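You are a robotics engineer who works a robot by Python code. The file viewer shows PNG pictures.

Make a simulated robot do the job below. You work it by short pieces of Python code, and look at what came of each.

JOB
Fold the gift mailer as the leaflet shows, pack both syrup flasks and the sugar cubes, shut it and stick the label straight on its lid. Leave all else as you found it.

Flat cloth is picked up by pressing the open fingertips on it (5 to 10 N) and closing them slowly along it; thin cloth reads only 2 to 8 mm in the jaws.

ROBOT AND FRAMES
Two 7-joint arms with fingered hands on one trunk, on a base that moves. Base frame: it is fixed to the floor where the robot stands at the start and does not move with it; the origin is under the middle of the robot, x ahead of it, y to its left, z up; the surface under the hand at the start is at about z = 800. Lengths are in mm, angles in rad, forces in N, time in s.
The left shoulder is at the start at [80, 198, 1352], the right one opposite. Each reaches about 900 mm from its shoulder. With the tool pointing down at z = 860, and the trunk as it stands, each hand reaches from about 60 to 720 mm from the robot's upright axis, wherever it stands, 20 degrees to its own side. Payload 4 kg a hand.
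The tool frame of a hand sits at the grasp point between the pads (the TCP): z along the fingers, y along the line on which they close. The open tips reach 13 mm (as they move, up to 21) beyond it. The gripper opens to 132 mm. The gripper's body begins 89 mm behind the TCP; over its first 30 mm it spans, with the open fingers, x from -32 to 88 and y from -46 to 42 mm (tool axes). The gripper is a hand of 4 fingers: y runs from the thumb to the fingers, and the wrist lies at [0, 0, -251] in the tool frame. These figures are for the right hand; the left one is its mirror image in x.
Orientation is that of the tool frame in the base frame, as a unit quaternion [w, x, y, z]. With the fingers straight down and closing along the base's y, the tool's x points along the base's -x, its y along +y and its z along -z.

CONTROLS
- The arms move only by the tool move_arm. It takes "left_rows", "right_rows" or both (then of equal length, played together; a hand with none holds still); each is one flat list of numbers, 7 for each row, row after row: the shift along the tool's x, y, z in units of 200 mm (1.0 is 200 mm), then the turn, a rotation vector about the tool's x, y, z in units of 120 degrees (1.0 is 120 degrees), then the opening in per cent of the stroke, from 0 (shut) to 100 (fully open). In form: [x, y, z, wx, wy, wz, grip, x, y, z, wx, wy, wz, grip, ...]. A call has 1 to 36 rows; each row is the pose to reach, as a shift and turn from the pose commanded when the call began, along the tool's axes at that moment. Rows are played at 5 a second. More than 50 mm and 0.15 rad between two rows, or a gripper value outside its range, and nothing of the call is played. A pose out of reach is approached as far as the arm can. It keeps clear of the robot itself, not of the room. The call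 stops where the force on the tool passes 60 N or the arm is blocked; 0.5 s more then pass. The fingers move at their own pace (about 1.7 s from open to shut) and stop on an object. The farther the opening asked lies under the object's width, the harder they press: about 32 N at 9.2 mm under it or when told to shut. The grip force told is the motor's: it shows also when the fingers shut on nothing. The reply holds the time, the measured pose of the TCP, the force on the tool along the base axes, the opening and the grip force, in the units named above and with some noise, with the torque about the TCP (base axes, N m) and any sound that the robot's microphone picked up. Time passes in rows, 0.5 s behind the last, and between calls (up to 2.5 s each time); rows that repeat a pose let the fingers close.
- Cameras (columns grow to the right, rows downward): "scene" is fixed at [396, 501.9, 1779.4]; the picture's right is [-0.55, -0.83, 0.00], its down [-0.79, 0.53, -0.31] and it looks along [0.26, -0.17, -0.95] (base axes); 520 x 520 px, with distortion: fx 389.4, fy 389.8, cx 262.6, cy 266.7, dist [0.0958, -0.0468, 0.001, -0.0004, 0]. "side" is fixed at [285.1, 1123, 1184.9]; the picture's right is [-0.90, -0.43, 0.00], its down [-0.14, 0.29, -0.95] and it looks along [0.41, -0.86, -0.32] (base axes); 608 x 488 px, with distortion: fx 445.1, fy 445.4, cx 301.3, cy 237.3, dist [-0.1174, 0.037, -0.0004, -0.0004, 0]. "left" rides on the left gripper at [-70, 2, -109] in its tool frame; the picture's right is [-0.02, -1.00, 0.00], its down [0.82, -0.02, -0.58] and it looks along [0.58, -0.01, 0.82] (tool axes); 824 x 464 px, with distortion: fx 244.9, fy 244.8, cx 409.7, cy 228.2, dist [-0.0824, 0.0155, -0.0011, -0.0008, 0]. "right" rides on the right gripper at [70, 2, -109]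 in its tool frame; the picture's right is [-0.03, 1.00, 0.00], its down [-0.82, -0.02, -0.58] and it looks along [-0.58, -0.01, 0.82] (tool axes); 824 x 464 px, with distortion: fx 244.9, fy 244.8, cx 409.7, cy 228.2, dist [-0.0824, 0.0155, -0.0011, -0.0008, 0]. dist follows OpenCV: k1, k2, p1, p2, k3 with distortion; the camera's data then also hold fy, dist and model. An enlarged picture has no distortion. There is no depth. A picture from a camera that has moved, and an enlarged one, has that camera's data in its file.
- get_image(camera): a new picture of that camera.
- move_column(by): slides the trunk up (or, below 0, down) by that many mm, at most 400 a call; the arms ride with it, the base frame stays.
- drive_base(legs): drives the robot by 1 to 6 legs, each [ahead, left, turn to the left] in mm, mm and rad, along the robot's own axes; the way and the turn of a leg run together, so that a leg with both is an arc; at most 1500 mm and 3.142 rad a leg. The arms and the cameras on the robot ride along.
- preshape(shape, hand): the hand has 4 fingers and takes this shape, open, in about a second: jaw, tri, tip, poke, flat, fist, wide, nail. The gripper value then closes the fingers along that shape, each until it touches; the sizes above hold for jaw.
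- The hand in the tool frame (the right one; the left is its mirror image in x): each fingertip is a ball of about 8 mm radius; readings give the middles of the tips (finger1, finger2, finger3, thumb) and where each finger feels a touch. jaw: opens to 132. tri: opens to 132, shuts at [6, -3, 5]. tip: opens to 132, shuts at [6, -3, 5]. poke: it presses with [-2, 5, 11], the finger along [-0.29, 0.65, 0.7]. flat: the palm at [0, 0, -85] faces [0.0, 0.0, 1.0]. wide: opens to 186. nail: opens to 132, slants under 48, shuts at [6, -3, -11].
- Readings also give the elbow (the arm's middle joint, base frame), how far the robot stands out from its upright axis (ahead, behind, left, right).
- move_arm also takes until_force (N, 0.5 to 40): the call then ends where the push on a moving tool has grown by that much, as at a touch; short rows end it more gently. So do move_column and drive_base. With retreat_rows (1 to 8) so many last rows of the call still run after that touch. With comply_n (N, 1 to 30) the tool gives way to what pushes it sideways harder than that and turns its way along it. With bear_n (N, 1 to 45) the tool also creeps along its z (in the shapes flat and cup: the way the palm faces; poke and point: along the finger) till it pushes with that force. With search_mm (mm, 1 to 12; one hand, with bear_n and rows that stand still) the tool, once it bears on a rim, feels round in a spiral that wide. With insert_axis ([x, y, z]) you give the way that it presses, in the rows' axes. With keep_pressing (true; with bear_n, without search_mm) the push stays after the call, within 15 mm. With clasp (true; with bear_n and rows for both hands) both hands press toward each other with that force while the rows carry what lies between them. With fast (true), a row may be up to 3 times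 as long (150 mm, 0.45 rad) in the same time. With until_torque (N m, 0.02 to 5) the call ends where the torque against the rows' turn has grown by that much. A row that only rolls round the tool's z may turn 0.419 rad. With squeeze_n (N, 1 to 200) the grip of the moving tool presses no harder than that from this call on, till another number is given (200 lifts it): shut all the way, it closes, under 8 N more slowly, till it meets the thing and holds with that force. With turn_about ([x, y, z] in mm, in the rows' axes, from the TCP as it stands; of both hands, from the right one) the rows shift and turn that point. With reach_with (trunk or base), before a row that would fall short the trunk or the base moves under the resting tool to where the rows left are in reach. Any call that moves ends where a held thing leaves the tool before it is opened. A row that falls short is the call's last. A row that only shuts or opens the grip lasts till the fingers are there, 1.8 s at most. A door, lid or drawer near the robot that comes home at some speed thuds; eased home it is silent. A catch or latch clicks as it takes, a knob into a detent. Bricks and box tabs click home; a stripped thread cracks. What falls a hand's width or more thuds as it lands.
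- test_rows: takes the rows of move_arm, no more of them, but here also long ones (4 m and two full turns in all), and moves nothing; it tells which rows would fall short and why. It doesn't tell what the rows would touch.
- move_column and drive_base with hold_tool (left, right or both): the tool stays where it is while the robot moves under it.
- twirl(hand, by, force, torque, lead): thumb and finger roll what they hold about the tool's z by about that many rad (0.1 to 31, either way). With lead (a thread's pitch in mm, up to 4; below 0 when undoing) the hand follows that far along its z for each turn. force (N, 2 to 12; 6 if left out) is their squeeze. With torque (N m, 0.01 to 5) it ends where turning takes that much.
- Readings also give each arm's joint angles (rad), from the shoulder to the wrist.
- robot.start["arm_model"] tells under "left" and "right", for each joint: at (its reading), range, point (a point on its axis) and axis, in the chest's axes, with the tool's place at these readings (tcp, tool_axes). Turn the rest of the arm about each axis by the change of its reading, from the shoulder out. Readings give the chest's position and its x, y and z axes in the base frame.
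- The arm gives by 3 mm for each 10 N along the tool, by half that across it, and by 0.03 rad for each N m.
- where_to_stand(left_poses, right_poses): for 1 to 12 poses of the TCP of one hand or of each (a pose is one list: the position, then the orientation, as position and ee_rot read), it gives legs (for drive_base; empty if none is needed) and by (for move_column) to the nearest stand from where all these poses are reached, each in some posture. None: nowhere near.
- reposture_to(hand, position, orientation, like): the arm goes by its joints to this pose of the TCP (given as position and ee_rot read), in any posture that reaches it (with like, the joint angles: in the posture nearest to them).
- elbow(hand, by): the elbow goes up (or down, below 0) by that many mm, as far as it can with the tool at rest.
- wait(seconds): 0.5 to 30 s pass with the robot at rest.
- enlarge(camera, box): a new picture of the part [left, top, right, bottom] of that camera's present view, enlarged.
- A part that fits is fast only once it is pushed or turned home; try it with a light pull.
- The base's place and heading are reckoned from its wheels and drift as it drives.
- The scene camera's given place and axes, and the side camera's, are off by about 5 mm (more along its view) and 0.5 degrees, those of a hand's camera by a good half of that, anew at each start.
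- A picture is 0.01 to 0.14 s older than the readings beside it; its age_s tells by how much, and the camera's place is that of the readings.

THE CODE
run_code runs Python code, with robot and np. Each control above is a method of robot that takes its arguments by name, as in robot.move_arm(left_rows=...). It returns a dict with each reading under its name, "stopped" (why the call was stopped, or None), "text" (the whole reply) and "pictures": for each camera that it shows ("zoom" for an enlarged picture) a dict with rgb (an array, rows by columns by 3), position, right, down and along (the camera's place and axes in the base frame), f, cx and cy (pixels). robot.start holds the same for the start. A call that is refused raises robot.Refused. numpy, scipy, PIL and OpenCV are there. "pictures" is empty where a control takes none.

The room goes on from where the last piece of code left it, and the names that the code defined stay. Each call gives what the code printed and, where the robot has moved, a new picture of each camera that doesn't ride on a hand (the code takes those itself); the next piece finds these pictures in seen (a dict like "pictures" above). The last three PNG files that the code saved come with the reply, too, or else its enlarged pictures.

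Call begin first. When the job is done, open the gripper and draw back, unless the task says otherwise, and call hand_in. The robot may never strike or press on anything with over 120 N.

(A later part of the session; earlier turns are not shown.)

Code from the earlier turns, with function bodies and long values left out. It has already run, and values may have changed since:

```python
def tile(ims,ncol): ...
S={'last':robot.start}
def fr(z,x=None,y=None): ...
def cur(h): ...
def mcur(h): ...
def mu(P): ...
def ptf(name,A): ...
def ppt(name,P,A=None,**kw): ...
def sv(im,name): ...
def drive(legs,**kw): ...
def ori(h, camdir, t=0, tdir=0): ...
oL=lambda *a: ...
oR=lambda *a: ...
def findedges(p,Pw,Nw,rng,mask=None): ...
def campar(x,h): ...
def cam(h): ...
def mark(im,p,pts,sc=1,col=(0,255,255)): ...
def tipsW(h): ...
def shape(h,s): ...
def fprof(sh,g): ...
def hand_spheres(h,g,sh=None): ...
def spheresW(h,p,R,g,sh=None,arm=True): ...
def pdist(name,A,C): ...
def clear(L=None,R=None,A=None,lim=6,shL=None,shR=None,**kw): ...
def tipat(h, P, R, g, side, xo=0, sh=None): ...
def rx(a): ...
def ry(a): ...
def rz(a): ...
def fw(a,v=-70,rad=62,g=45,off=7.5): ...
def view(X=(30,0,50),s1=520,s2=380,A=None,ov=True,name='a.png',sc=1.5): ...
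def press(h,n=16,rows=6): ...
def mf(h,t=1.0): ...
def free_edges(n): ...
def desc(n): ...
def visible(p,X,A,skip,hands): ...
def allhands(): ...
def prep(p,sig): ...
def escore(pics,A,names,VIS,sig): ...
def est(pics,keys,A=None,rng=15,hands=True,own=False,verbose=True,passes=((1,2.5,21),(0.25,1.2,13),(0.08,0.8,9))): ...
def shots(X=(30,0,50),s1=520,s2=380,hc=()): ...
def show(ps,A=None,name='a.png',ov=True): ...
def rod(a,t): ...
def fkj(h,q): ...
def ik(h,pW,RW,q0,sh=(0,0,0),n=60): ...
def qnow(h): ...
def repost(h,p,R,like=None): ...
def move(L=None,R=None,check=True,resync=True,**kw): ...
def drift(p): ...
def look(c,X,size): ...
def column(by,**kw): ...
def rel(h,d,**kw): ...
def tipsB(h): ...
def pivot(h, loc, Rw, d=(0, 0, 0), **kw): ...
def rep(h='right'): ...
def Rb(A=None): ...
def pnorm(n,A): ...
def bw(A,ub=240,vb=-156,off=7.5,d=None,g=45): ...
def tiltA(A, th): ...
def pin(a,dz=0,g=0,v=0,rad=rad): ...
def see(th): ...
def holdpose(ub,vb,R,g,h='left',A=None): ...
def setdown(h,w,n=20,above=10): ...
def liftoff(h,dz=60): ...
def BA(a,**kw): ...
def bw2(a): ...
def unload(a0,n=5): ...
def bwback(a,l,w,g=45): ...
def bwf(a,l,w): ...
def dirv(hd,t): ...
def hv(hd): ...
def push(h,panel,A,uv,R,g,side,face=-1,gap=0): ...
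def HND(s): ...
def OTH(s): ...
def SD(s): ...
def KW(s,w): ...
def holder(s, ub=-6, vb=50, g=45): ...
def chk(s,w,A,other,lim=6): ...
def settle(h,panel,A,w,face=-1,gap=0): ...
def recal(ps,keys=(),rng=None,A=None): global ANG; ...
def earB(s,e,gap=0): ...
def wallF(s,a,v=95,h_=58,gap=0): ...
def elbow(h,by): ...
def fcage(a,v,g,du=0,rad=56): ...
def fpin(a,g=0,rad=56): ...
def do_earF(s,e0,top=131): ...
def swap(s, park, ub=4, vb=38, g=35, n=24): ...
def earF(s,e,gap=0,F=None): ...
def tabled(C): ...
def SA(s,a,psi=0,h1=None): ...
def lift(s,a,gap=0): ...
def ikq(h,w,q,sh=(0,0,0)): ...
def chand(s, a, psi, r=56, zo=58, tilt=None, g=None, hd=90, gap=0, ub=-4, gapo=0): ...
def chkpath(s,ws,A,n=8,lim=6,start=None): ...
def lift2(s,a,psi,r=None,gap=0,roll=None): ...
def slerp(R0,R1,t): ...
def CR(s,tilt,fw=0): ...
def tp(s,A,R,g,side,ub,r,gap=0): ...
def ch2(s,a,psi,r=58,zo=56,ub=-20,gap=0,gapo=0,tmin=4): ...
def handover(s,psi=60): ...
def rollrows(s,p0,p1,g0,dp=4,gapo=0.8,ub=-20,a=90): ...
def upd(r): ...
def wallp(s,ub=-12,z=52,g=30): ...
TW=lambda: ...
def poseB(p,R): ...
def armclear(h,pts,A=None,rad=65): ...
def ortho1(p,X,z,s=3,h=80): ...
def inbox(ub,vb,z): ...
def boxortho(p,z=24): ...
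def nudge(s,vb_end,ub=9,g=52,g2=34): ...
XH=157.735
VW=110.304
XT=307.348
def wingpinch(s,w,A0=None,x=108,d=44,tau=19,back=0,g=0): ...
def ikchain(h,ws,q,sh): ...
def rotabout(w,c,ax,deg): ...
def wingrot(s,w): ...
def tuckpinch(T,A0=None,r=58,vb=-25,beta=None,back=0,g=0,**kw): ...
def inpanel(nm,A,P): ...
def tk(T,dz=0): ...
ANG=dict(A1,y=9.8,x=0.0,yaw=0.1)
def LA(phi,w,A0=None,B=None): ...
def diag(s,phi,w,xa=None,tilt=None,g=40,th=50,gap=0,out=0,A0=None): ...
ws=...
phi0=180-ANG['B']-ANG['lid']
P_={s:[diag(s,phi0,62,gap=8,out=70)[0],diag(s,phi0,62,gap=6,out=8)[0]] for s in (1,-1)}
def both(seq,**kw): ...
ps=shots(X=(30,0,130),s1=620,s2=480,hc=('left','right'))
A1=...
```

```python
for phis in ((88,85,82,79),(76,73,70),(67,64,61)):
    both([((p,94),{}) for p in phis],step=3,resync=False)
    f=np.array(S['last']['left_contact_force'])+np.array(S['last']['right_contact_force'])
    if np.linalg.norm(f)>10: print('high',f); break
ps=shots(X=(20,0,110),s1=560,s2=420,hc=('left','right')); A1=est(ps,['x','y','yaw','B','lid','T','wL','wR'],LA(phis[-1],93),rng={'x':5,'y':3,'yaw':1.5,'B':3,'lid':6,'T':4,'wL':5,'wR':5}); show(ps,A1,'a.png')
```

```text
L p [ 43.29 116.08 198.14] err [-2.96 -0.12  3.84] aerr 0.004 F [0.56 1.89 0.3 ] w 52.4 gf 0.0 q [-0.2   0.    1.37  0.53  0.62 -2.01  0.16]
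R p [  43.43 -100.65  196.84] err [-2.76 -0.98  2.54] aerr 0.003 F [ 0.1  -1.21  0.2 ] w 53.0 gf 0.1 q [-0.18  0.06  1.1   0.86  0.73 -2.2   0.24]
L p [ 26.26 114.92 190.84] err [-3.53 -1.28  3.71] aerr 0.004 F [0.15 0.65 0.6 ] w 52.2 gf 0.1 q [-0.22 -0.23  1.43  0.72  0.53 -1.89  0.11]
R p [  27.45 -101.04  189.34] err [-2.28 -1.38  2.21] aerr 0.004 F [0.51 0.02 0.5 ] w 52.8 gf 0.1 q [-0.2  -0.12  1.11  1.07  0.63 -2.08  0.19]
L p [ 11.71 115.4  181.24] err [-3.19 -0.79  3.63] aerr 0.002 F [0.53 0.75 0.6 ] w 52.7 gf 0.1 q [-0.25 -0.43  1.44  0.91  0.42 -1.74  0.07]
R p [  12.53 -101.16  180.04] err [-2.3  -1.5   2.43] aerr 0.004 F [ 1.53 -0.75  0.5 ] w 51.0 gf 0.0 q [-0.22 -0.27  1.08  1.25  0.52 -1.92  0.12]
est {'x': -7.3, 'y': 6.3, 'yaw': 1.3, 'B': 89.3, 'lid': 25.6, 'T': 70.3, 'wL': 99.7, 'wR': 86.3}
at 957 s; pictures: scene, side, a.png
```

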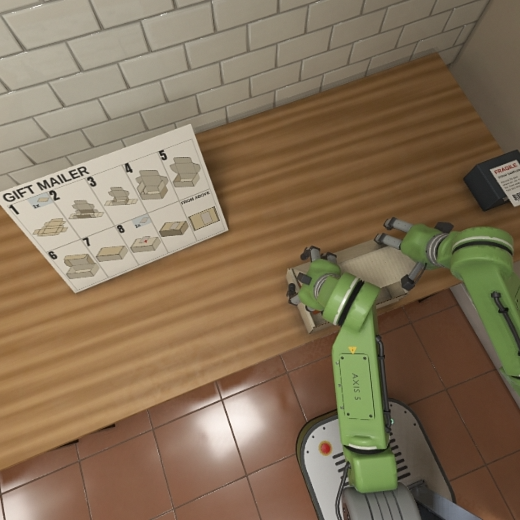

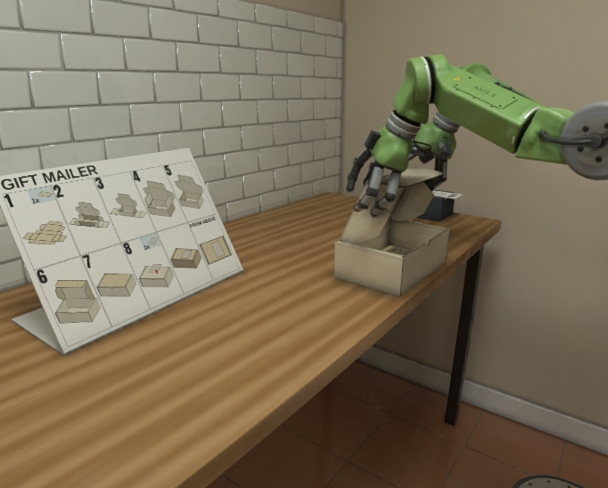

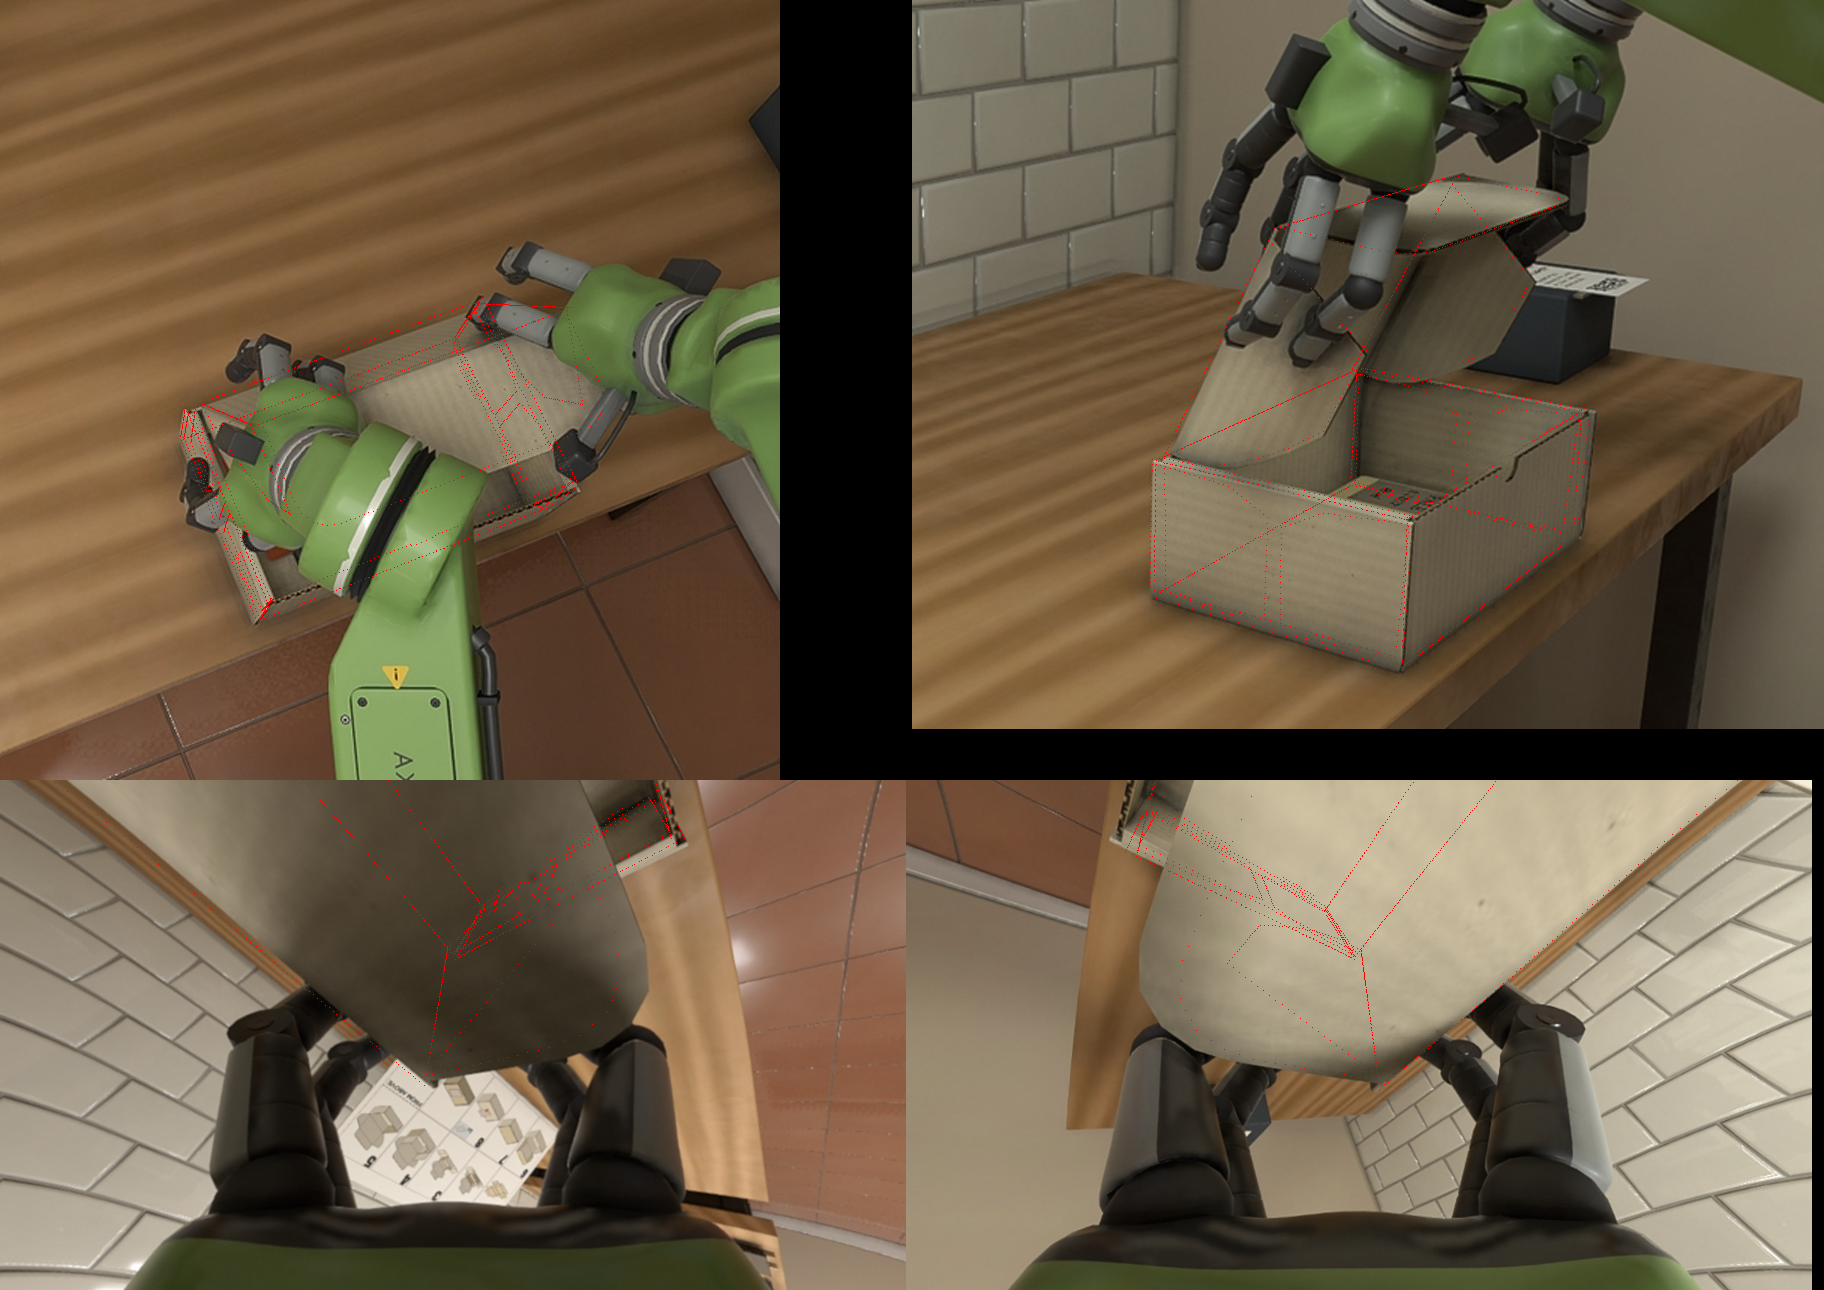

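```python
ps2=shots(X=(10,0,90),s1=400,s2=300,hc=('left','right'))
A2=est(ps2,['x','y','yaw','B','lid','T','wL','wR'],A1,rng={'x':4,'y':5,'yaw':2,'B':3,'lid':4,'T':5,'wL':6,'wR':6})
A3=est(ps2[:2],['x','y','yaw','B','lid','T','wL','wR','pitch','z'],A2,rng={'x':3,'y':3,'yaw':1.5,'B':3,'lid':4,'T':4,'wL':5,'wR':5,'pitch':2,'z':2})
show(ps2,A2,'a.png')
z1=look('side',ppt('base',[50,-112,85],A2),130); z2=look('side',ppt('base',[50,112,85],A2),110); z3=look('scene',ppt('base',[50,112,85],A2),170)
sv(tile([z1['rgb'],z2['rgb'],z3['rgb']],3),'b.png'); print(mf('left'),mf('right'),S['last'].get('left_touch'),S['last'].get('right_touch'))
```

```text
est {'x': -10.0, 'y': 8.8, 'yaw': 0.6, 'B': 89.6, 'lid': 25.6, 'T': 68.7, 'wL': 98.3, 'wR': 84.1}
est {'x': -9.8, 'y': 8.8, 'yaw': 0.7, 'B': 89.8, 'lid': 25.6, 'T': 68.0, 'wL': 96.0, 'wR': 88.5, 'pitch': 0.0, 'z': -0.1}
[0.73 0.94 0.98] [ 0.64 -1.23  0.12] [[-22.8, 29.1, 5.8], None, None, [-23.4, -30.3, 5.9]] [[23.2, 29.6, 4.4], None, None, [22.7, -30.3, 4.4]]
at 959 s; pictures: scene, side, a.png, b.png
```

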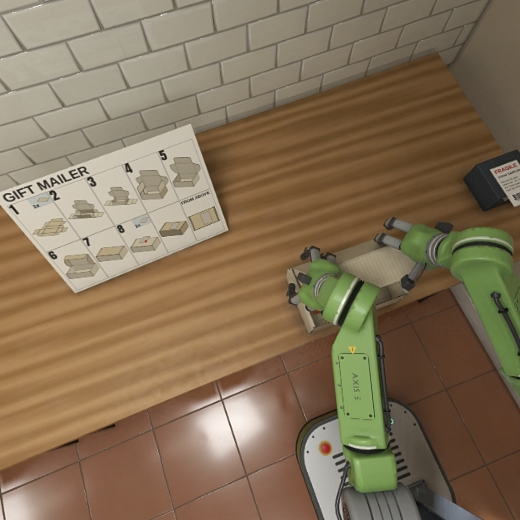

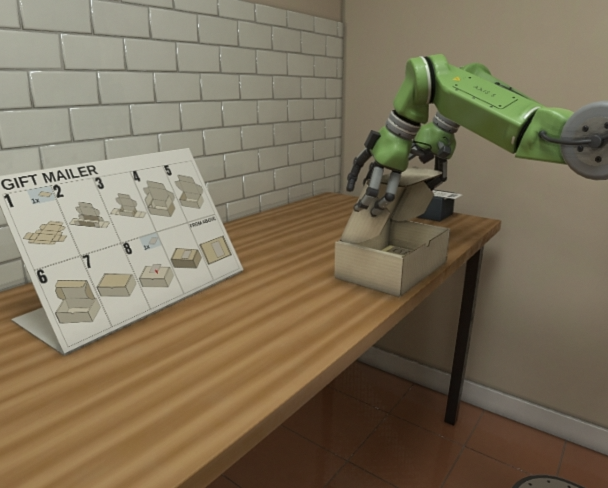

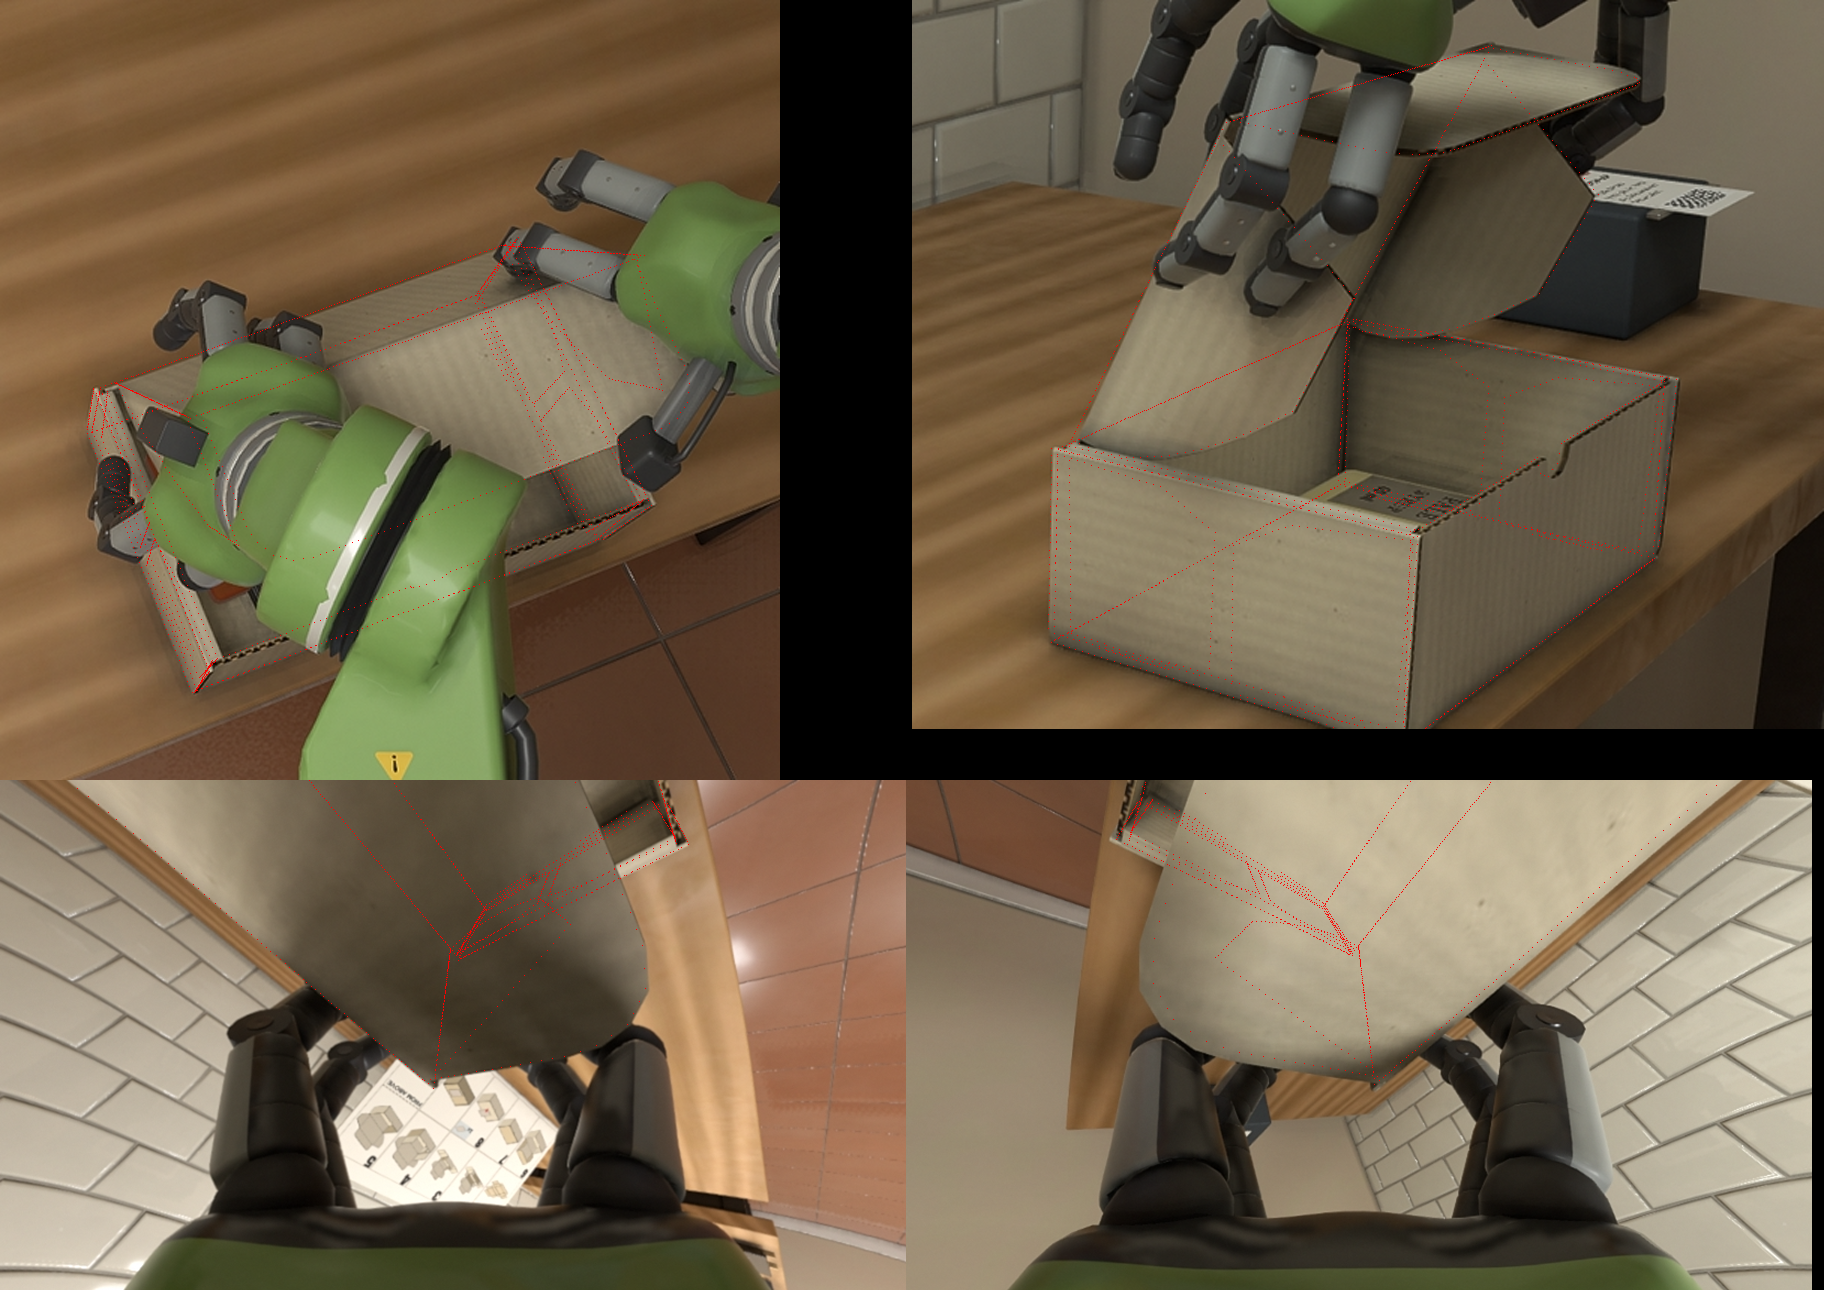

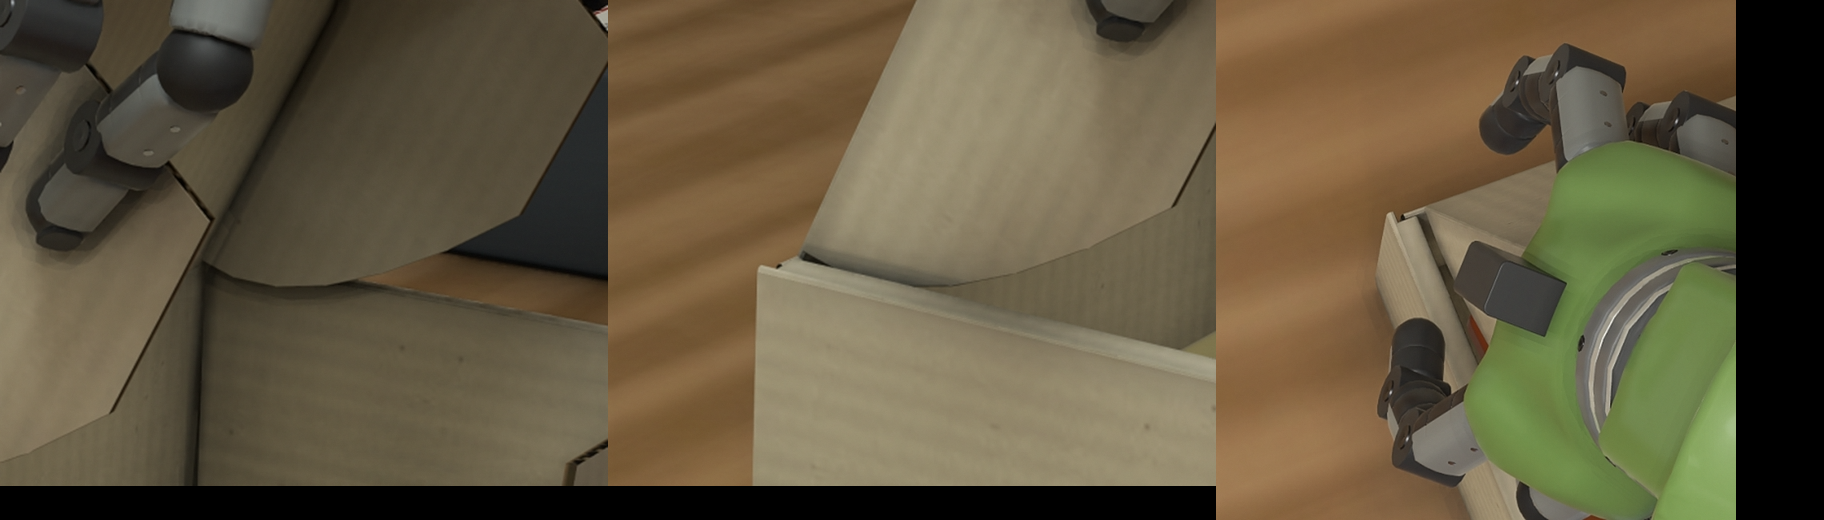

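```python
ANG=dict(A2,x=-9.9,y=8.8,yaw=0.65,T=69)
for s in (1,-1):
    p,R=mcur(HND(s)); hs,zt=fprof('jaw',40)[2]; c=-1 if s==1 else 1
    print(s,inpanel('lid',ANG,p+R.apply([c*18,hs,zt]))-[XH,0,0],inpanel('lid',ANG,p+R.apply([c*18,-hs,zt]))-[XH,0,0])
print(diag(1,64.6,94,xa=108)[0][0],cur('left')[0])
for phis in ((62,59,56),(53,50,47)):
    both([((p,94),dict(xa=np.interp(p,[47,64],[98,105]))) for p in phis],step=3,resync=False)
    f=np.array(S['last']['left_contact_force'])+np.array(S['last']['right_contact_force'])
    if np.linalg.norm(f)>10: print('high',f); break
ps=shots(X=(10,0,90),s1=440,s2=340,hc=('left','right')); A1=est(ps[:2],['x','y','yaw','B','lid','T','wL','wR'],LA(phis[-1],93),rng={'x':6,'y':3,'yaw':1.5,'B':3,'lid':6,'T':4,'wL':5,'wR':5}); show(ps,A1,'a.png')
```

```text
1 [108.62  70.63  -6.14] [106.06 115.04  45.68]
-1 [108.41 -72.89  -5.65] [ 106.07 -116.29   47.01]
[ 10.4  116.96 182.08] [ 14.89 116.2  177.62]
L p [ -2.16 116.47 171.94] err [-1.63 -0.37  3.63] aerr 0.010 F [1.09 0.17 0.8 ] w 53.5 gf 0.1 q [-0.26 -0.56  1.43  1.04  0.35 -1.64  0.05]
R p [ -0.15 -98.24 170.24] err [-2.06  0.76  1.93] aerr 0.004 F [ 0.32 -1.26  0.5 ] w 52.6 gf 0.1 q [-0.23 -0.37  1.05  1.36  0.45 -1.81  0.07]
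L p [-13.81 115.63 158.64] err [-2.74 -1.12  3.05] aerr 0.004 F [0.8  1.33 2.  ] w 53.5 gf 0.1 q [-0.29 -0.66  1.38  1.15  0.26 -1.5   0.04]
R p [-10.92 -99.7  157.94] err [-2.3  -0.55  2.35] aerr 0.004 F [ 1.19 -1.04  1.7 ] w 52.6 gf 0.0 q [-0.25 -0.46  1.    1.46  0.36 -1.66  0.03]
est {'x': -14.8, 'y': 7.9, 'yaw': 0.7, 'B': 89.4, 'lid': 40.8, 'T': 67.8, 'wL': 94.2, 'wR': 88.4}
at 963 s; pictures: scene, side, a.png
```

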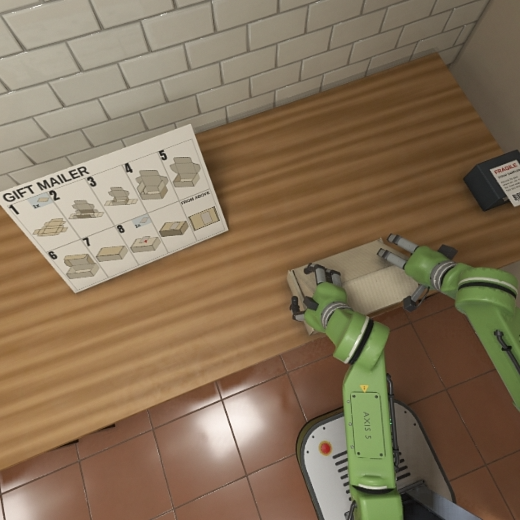

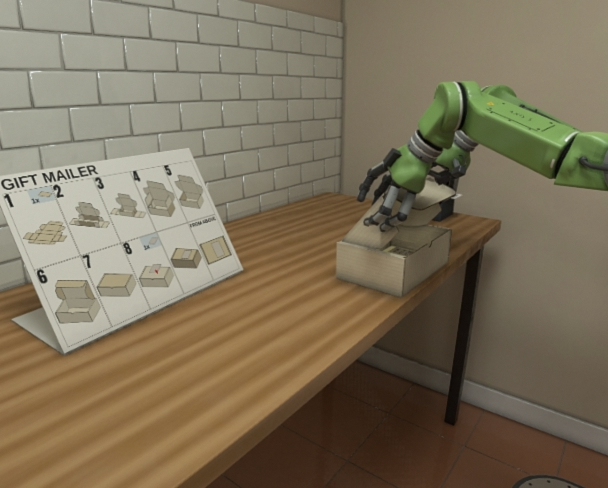

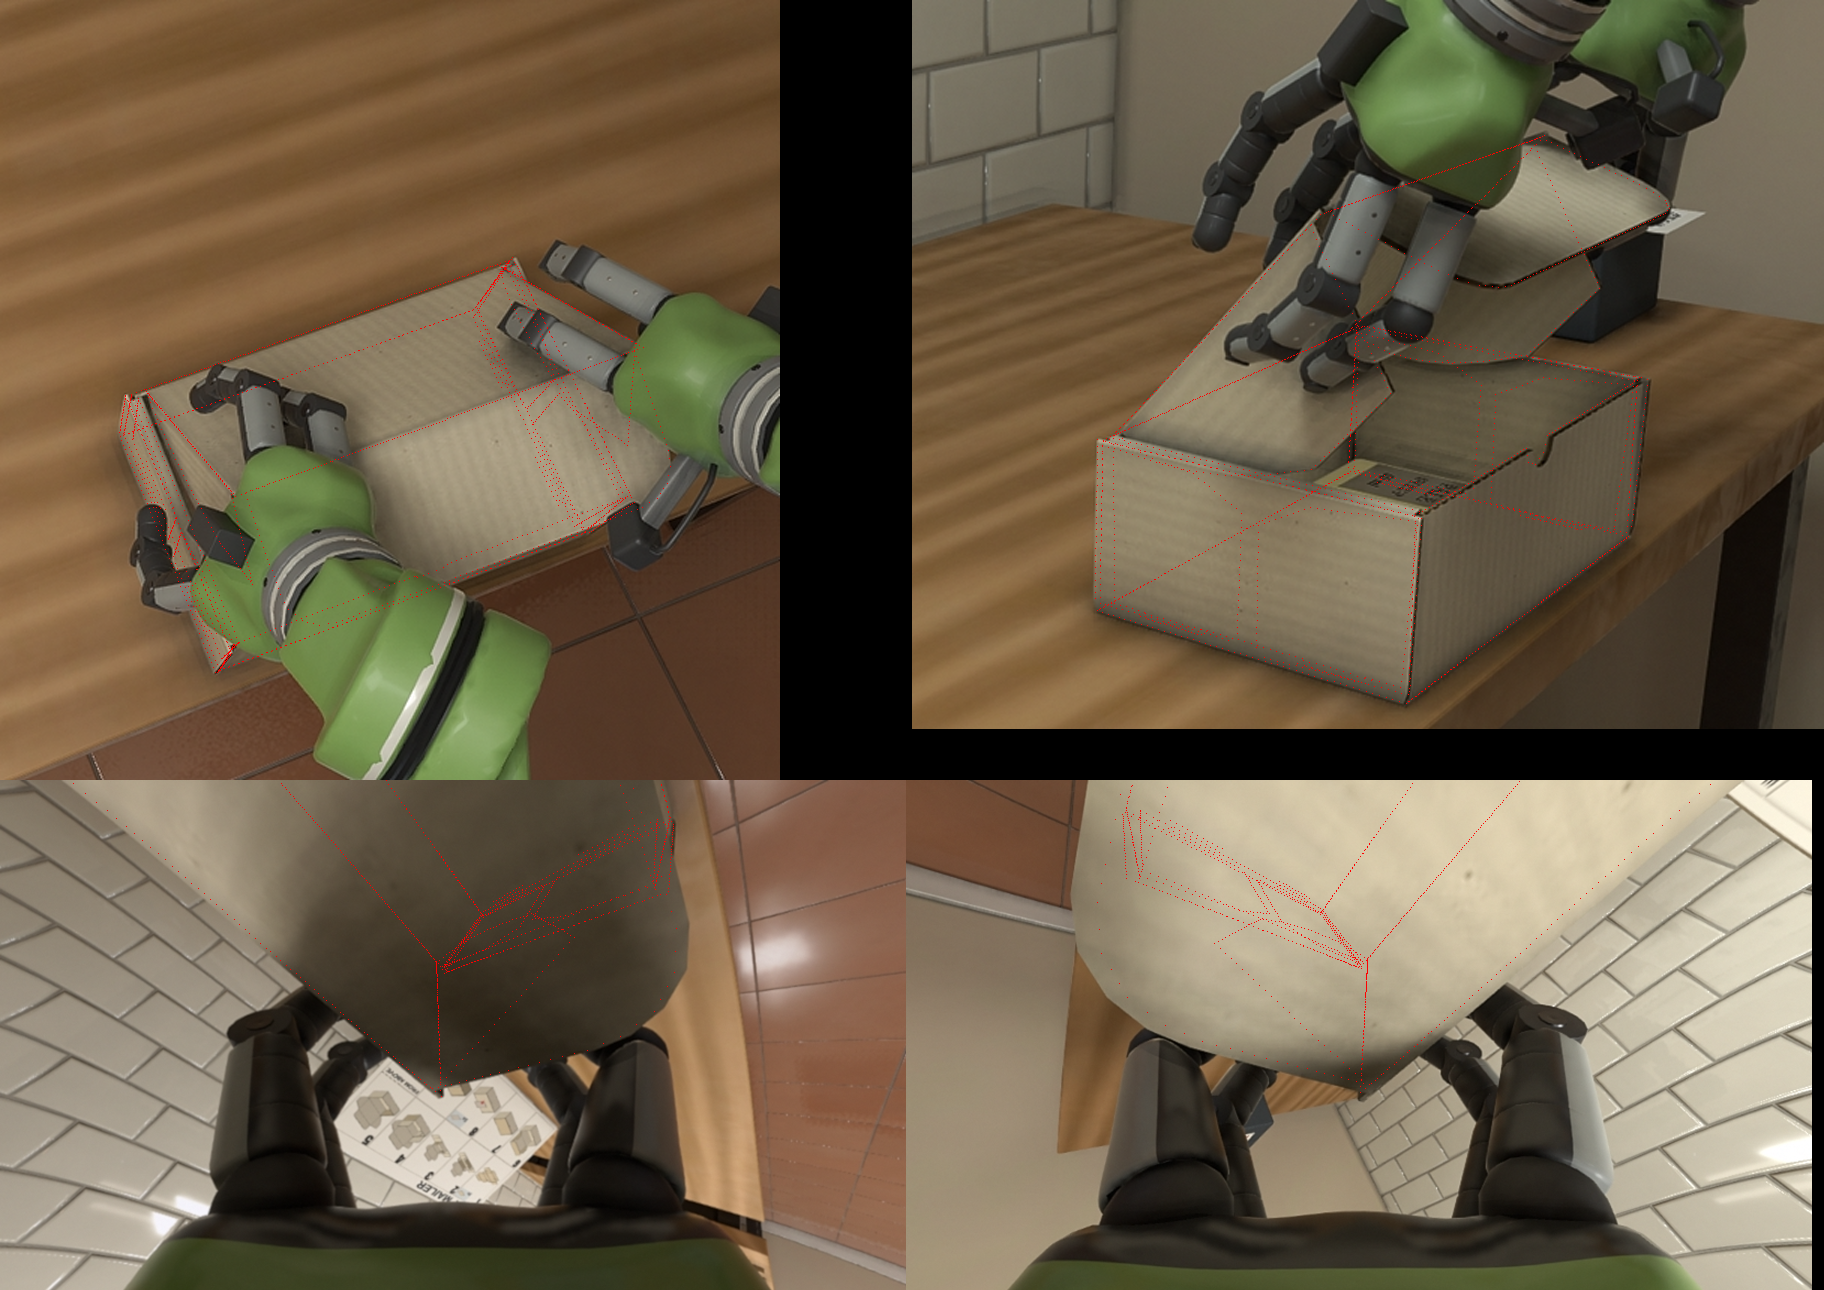

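```python
ANG=dict(A1,x=-15,y=8.2,yaw=0.7)
both([((p,93),dict(xa=np.interp(p,[38,50],[96,100]),tilt=36)) for p in (47,44,41,38)],step=3,resync=False)
both([((p,90),dict(xa=96,tilt=36,out=o)) for p,o in ((36,1),(34,4),(32,7))],step=3,resync=False); print(mf('left'),S['last'].get('left_touch'),S['last'].get('right_touch'))
ps=shots(X=(0,0,90),s1=440,s2=340); A1=est(ps[:2],['x','y','yaw','B','lid','T'],LA(34,89),rng={'x':6,'y':3,'yaw':1.5,'B':3,'lid':6,'T':4}); show(ps,A1,'b.png')
ANG=dict(A1)
for ph in (38,44,50):
    both([((ph,90),dict(xa=96,tilt=36,out=8))],step=3,resync=False); print(ph,S['last'].get('left_touch'),S['last'].get('right_touch'))
    if not S['last'].get('left_touch') and not S['last'].get('right_touch'): break
ps=shots(X=(0,0,90),s1=440,s2=340); A1=est(ps[:2],['x','y','yaw','B','lid','T'],LA(ph-4,89),rng={'x':4,'y':3,'yaw':1.5,'B':3,'lid':8,'T':4}); show(ps,A1,'a.png')
```

```text
L p [-28.38 115.8  148.04] err [-2.28 -1.06  4.08] aerr 0.004 F [0.92 1.67 1.6 ] w 52.3 gf 0.0 q [-0.3  -0.72  1.37  1.19  0.23 -1.47  0.04]
R p [ -25.91 -102.    145.44] err [-2.46 -1.3   1.48] aerr 0.004 F [ 0.36 -1.46  0.7 ] w 52.5 gf 0.1 q [-0.26 -0.51  0.98  1.51  0.33 -1.62  0.02]
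L p [-36.73 124.84 140.04] err [-3.99 -1.09  3.79] aerr 0.005 F [ 1.94 -0.75  0.8 ] w 52.2 gf 0.1 q [-0.28 -0.75  1.36  1.22  0.24 -1.44  0.02]
R p [ -30.83 -110.34  138.54] err [-0.98 -0.41  2.29] aerr 0.006 F [0.9  0.95 0.  ] w 52.7 gf 0.1 q [-0.23 -0.54  0.97  1.53  0.34 -1.59 -0.01]
[ 1.81 -0.82  1.39] [[-21.1, 28.5, 7.0], None, None, None] [[22.4, 28.9, 6.6], None, None, None]
est {'x': -21.4, 'y': 7.7, 'yaw': 0.6, 'B': 89.6, 'lid': 55.0, 'T': 65.9}
L p [-34.35 126.06 147.24] err [-1.88 -0.45  3.28] aerr 0.007 F [ 0.63  0.78 -0.3 ] w 51.2 gf 0.1 q [-0.28 -0.76  1.37  1.23  0.25 -1.46  0.02]
R p [ -33.31 -111.58  144.74] err [-3.43 -0.2   0.78] aerr 0.004 F [0.02 0.32 0.5 ] w 52.7 gf 0.1 q [-0.23 -0.55  0.98  1.54  0.35 -1.62 -0.  ]
38 [[-22.7, 26.7, 6.8], None, None, None] None
L p [-28.36 126.01 153.24] err [-3.18 -0.57  2.3 ] aerr 0.005 F [0.32 0.39 0.  ] w 51.9 gf 0.1 q [-0.27 -0.73  1.38  1.2   0.26 -1.48  0.02]
R p [ -25.52 -112.21  152.34] err [-2.93 -0.91  1.4 ] aerr 0.004 F [0. 0. 0.] w 52.7 gf 0.1 q [-0.22 -0.52  1.    1.51  0.36 -1.64  0.  ]
44 None None
est {'x': -21.5, 'y': 6.8, 'yaw': 0.5, 'B': 88.2, 'lid': 49.0, 'T': 64.4}
at 970 s; pictures: scene, side, b.png, a.png
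```

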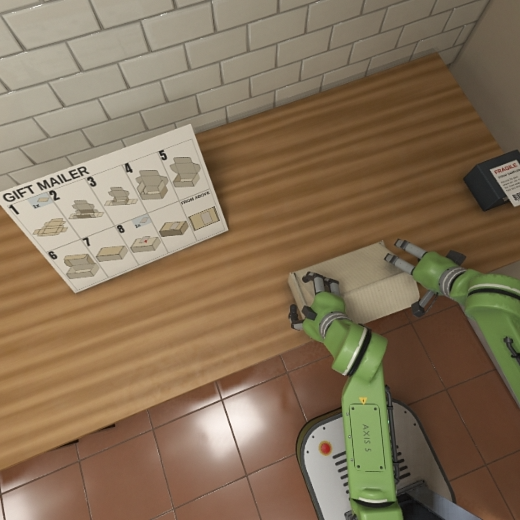

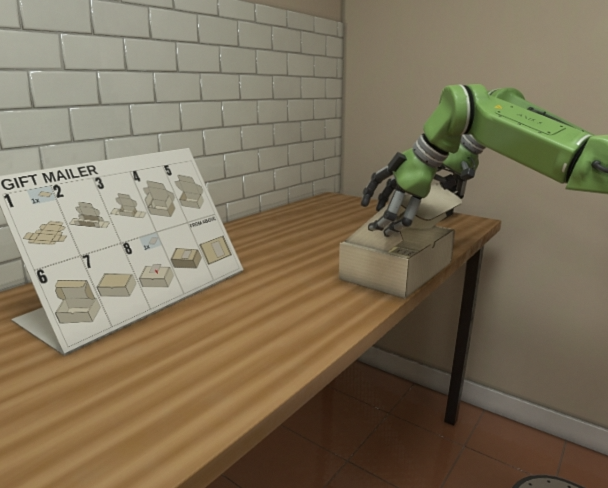

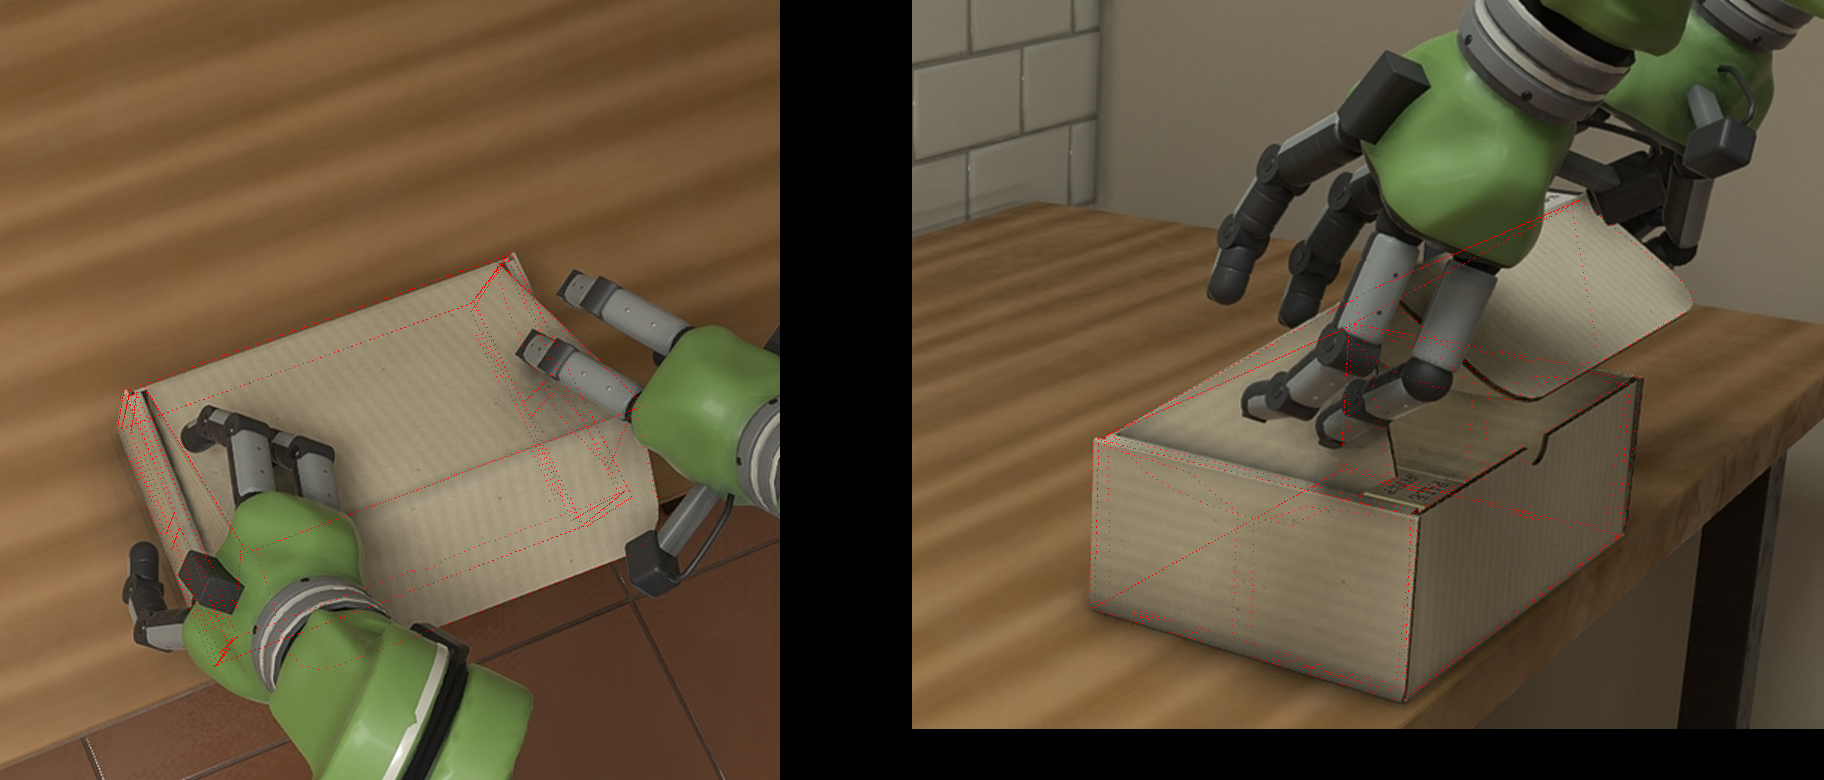

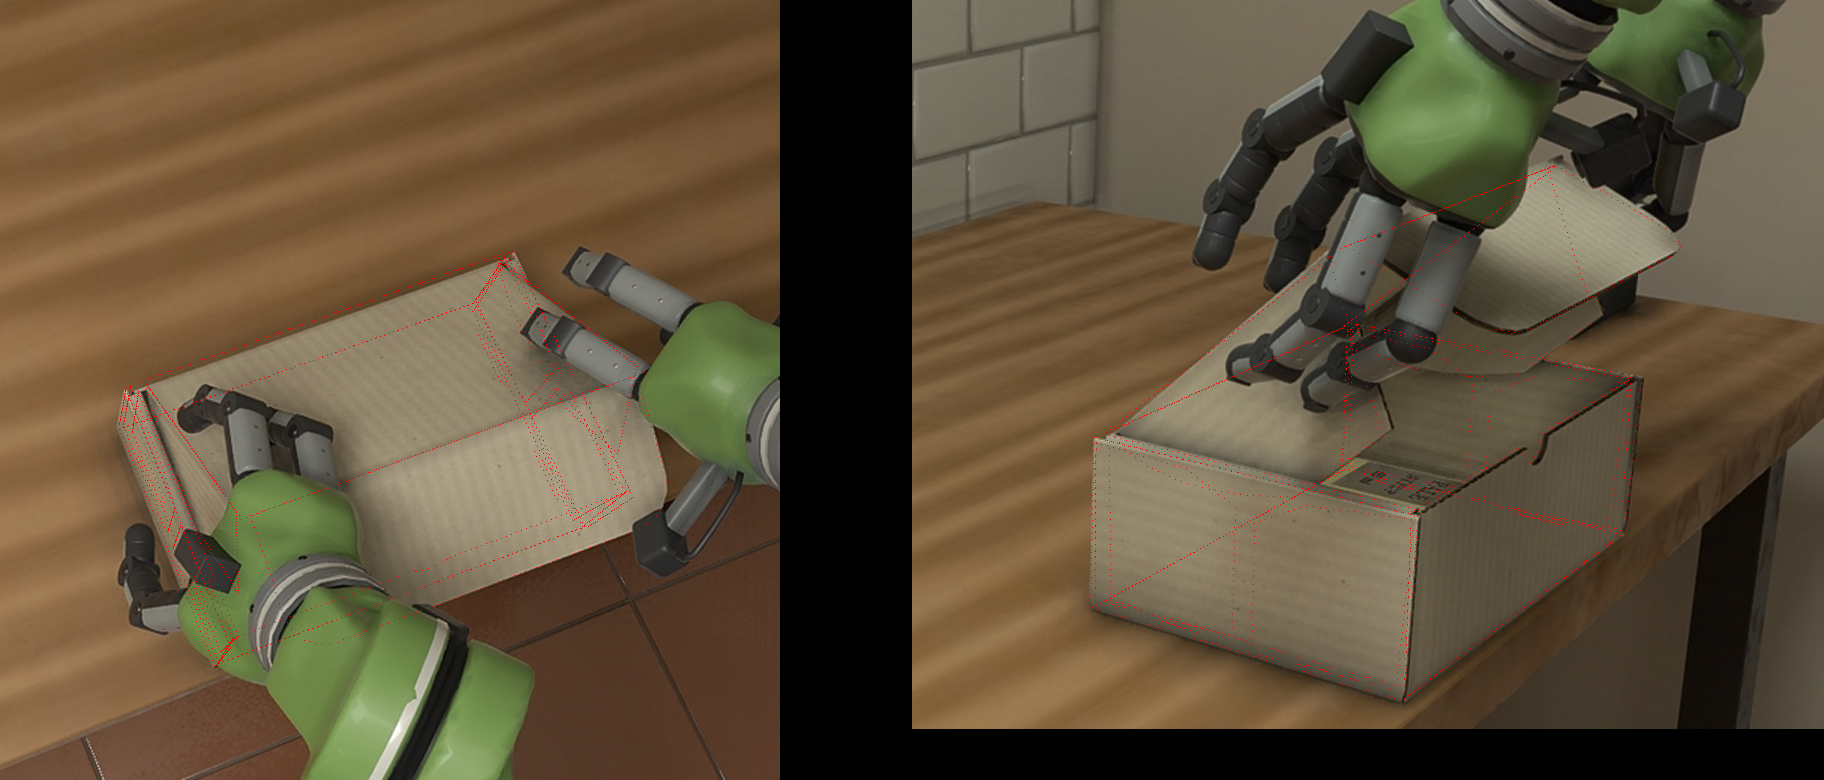

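```python
ANG=dict(A1,wL=89,wR=89,B=89.3,lid=48)
o={}
for s in (1,-1):
    p,R,g=cur(HND(s)); o[s]=[(p+[4,s*14,14],R,40),(p+[0,s*70,50],R,40),(np.array([-40,s*250,240.]),ori(HND(s),-s*110,10,0),50)]
    print(chkpath(s,o[s],ANG,lim=1))
move(L=o[1],R=o[-1],step=15)
drive([[40,0,0]])
ps=shots(X=(-10,0,90),s1=440,s2=340,hc=('left','right')); recal(ps,['B','lid','T','F'],rng={'B':3,'lid':5,'T':6,'F':3}); show(ps,ANG,'a.png')
def cflap(phi,T,r=52,a=42,vb=-25,gf=0,gl=0,g=None):
    A=dict(ANG,lid=180-phi-ANG['B'],T=T)
    Pf=ppt('T',[XT+r,vb,-7.5-gf],A); Pl=ppt('lid',[XT-a,vb,-7.5-gl],A); d=Rb().inv().apply(Pl-Pf); tilt=np.degrees(np.arctan2(d[2],d[0]))
    gg=float(np.interp(np.linalg.norm(d)/2,[5.5,27.5,74],[0,30,100])); R=Rb()*oR(90,tilt,0)
    return (tipat('right',Pf,R,gg if g is None else g,-1),R,gg if g is None else g),A,tilt
def blocker(gap=0,vb=39): 
    R=Rb()*oL(0,2,0); return (ppt('base',[76.7+1.3+8.5+gap+18,vb,48],ANG),R,100)
phi=180-ANG['B']-ANG['lid']; print(phi); Bk=blocker(); print(clear(L=Bk,A=ANG,lim=10)); q=qnow('left')
for w in ((np.array([60,230,200.]),oL(-50)),(Bk[0]+[15,60,110],Bk[1]),Bk): q,t=ikq('left',w,q); print(t)
q=qnow('right')
for ph,T in ((phi,66),(phi,90),(phi-3,111),(30,111),(24,111)):
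    w,A,tl=cflap(ph,T); q,t=ikq('right',w,q); print(round(ph),T,w[0].round(0),round(w[2]),round(tl),t,[c for c in clear(L=Bk,R=w,A=A,lim=8) if not c.startswith('L.')])
```

```text
{}
{}
L p [-39.79 250.14 240.44] err [0.21 0.14 0.44] aerr 0.004 F [-0.29  0.34  0.8 ] w 65.1 gf 0.1 q [ 0.1  -0.29  1.46  0.92  0.98 -2.46  0.51]
R p [ -39.26 -250.26  242.24] err [ 0.74 -0.26  2.24] aerr 0.004 F [-0.22  0.05 -0.6 ] w 65.2 gf 0.1 q [ 0.16 -0.25  1.4   0.97  1.03 -2.52  0.51]
base [-526.34    9.4 ] 0.34171713734716036 None []
est {'x': -20.2, 'y': 6.1, 'yaw': 0.7, 'B': 89.0, 'lid': 48.2, 'T': 64.3, 'F': 91.3}
est {'x': -22.3, 'y': 6.1, 'yaw': 1.1}
drift [ 2.38 -4.18 -0.1 ]
42.8
['L.dist+-B -2', 'L.dist--B -2', 'L.mid+-B -4', 'L.mid--B -4', 'L.prox+-B 8', 'L.prox--B 8', 'L.tip+-B 0', 'L.tip--B 0', 'L.dist+-eBL 2', 'L.mid+-eBL 2', 'L.tip+-eBL 3', 'L.dist+-oL 3', 'L.mid+-oL 5', 'L.tip+-oL 4', 'L.mid+-sL 7', 'L.dist+-iL 5', 'L.mid+-iL 4', 'L.tip+-iL 7', 'L.mid+-lid -3', 'L.mid--lid -3', 'L.prox+-lid 6', 'L.prox--lid 6', 'L.mid+-wL 1']
[ 0.04  0.16  1.3   0.36  0.84 -2.29  1.49] e0.000 wr[ 59.95 230.01 451.3 ]
[-0.2   0.38  1.09  0.18  0.64 -1.96  2.42] e0.000 wr[ 88.2  106.33 409.21]
[-0.31  0.46  0.74  0.21  0.48 -1.65  2.39] e0.000 wr[ 73.28  46.33 299.16]
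43 66 [-60. -19. 172.] 55 -6 [-0.38 -0.22  1.49  0.55  1.01 -2.48  1.36] e0.000 wr[-32.49 -19.01 421.62] ['R.dist+-lid 5', 'R.tip+-lid 0', 'R.dist--T 5', 'R.tip--T 0', 'HANDS arm-cam -32']
43 90 [-56. -19. 162.] 48 7 [-0.44 -0.44  1.42  0.92  0.74 -2.24  1.22] e0.000 wr[-88.45 -19.69 411.19] ['R.dist+-lid 5', 'R.tip+-lid 0', 'R.dist--T 5', 'R.tip--T -0', 'HANDS arm-cam -27']
40 111 [-54. -19. 150.] 40 23 [-0.52 -0.62  1.28  1.26  0.42 -1.9   1.09] e0.000 wr[-150.73  -20.45  381.53] ['R.dist+-lid 5', 'R.tip+-lid -0', 'R.dist--T 6', 'R.tip--T 0', 'HANDS arm-cam -21']
30 111 [-64. -19. 130.] 40 32 [-0.6  -0.73  1.14  1.43  0.17 -1.62  1.07] e0.000 wr[-198.75  -21.04  341.93] ['R.dist+-lid 5', 'R.tip+-lid -0', 'R.dist--T 6', 'R.tip--T -0', 'HANDS arm-cam -15']
24 111 [-68. -19. 117.] 40 38 [-0.65 -0.77  1.06  1.48  0.01 -1.45  1.09] e0.000 wr[-224.38  -21.37  313.8 ] ['R.dist--F 2', 'R.tip--F 3', 'R.dist+-lid 5', 'R.tip+-lid -0', 'R.dist--T 6', 'R.tip--T -0', 'HANDS arm-cam -2']
at 974 s; pictures: scene, side, a.png
```

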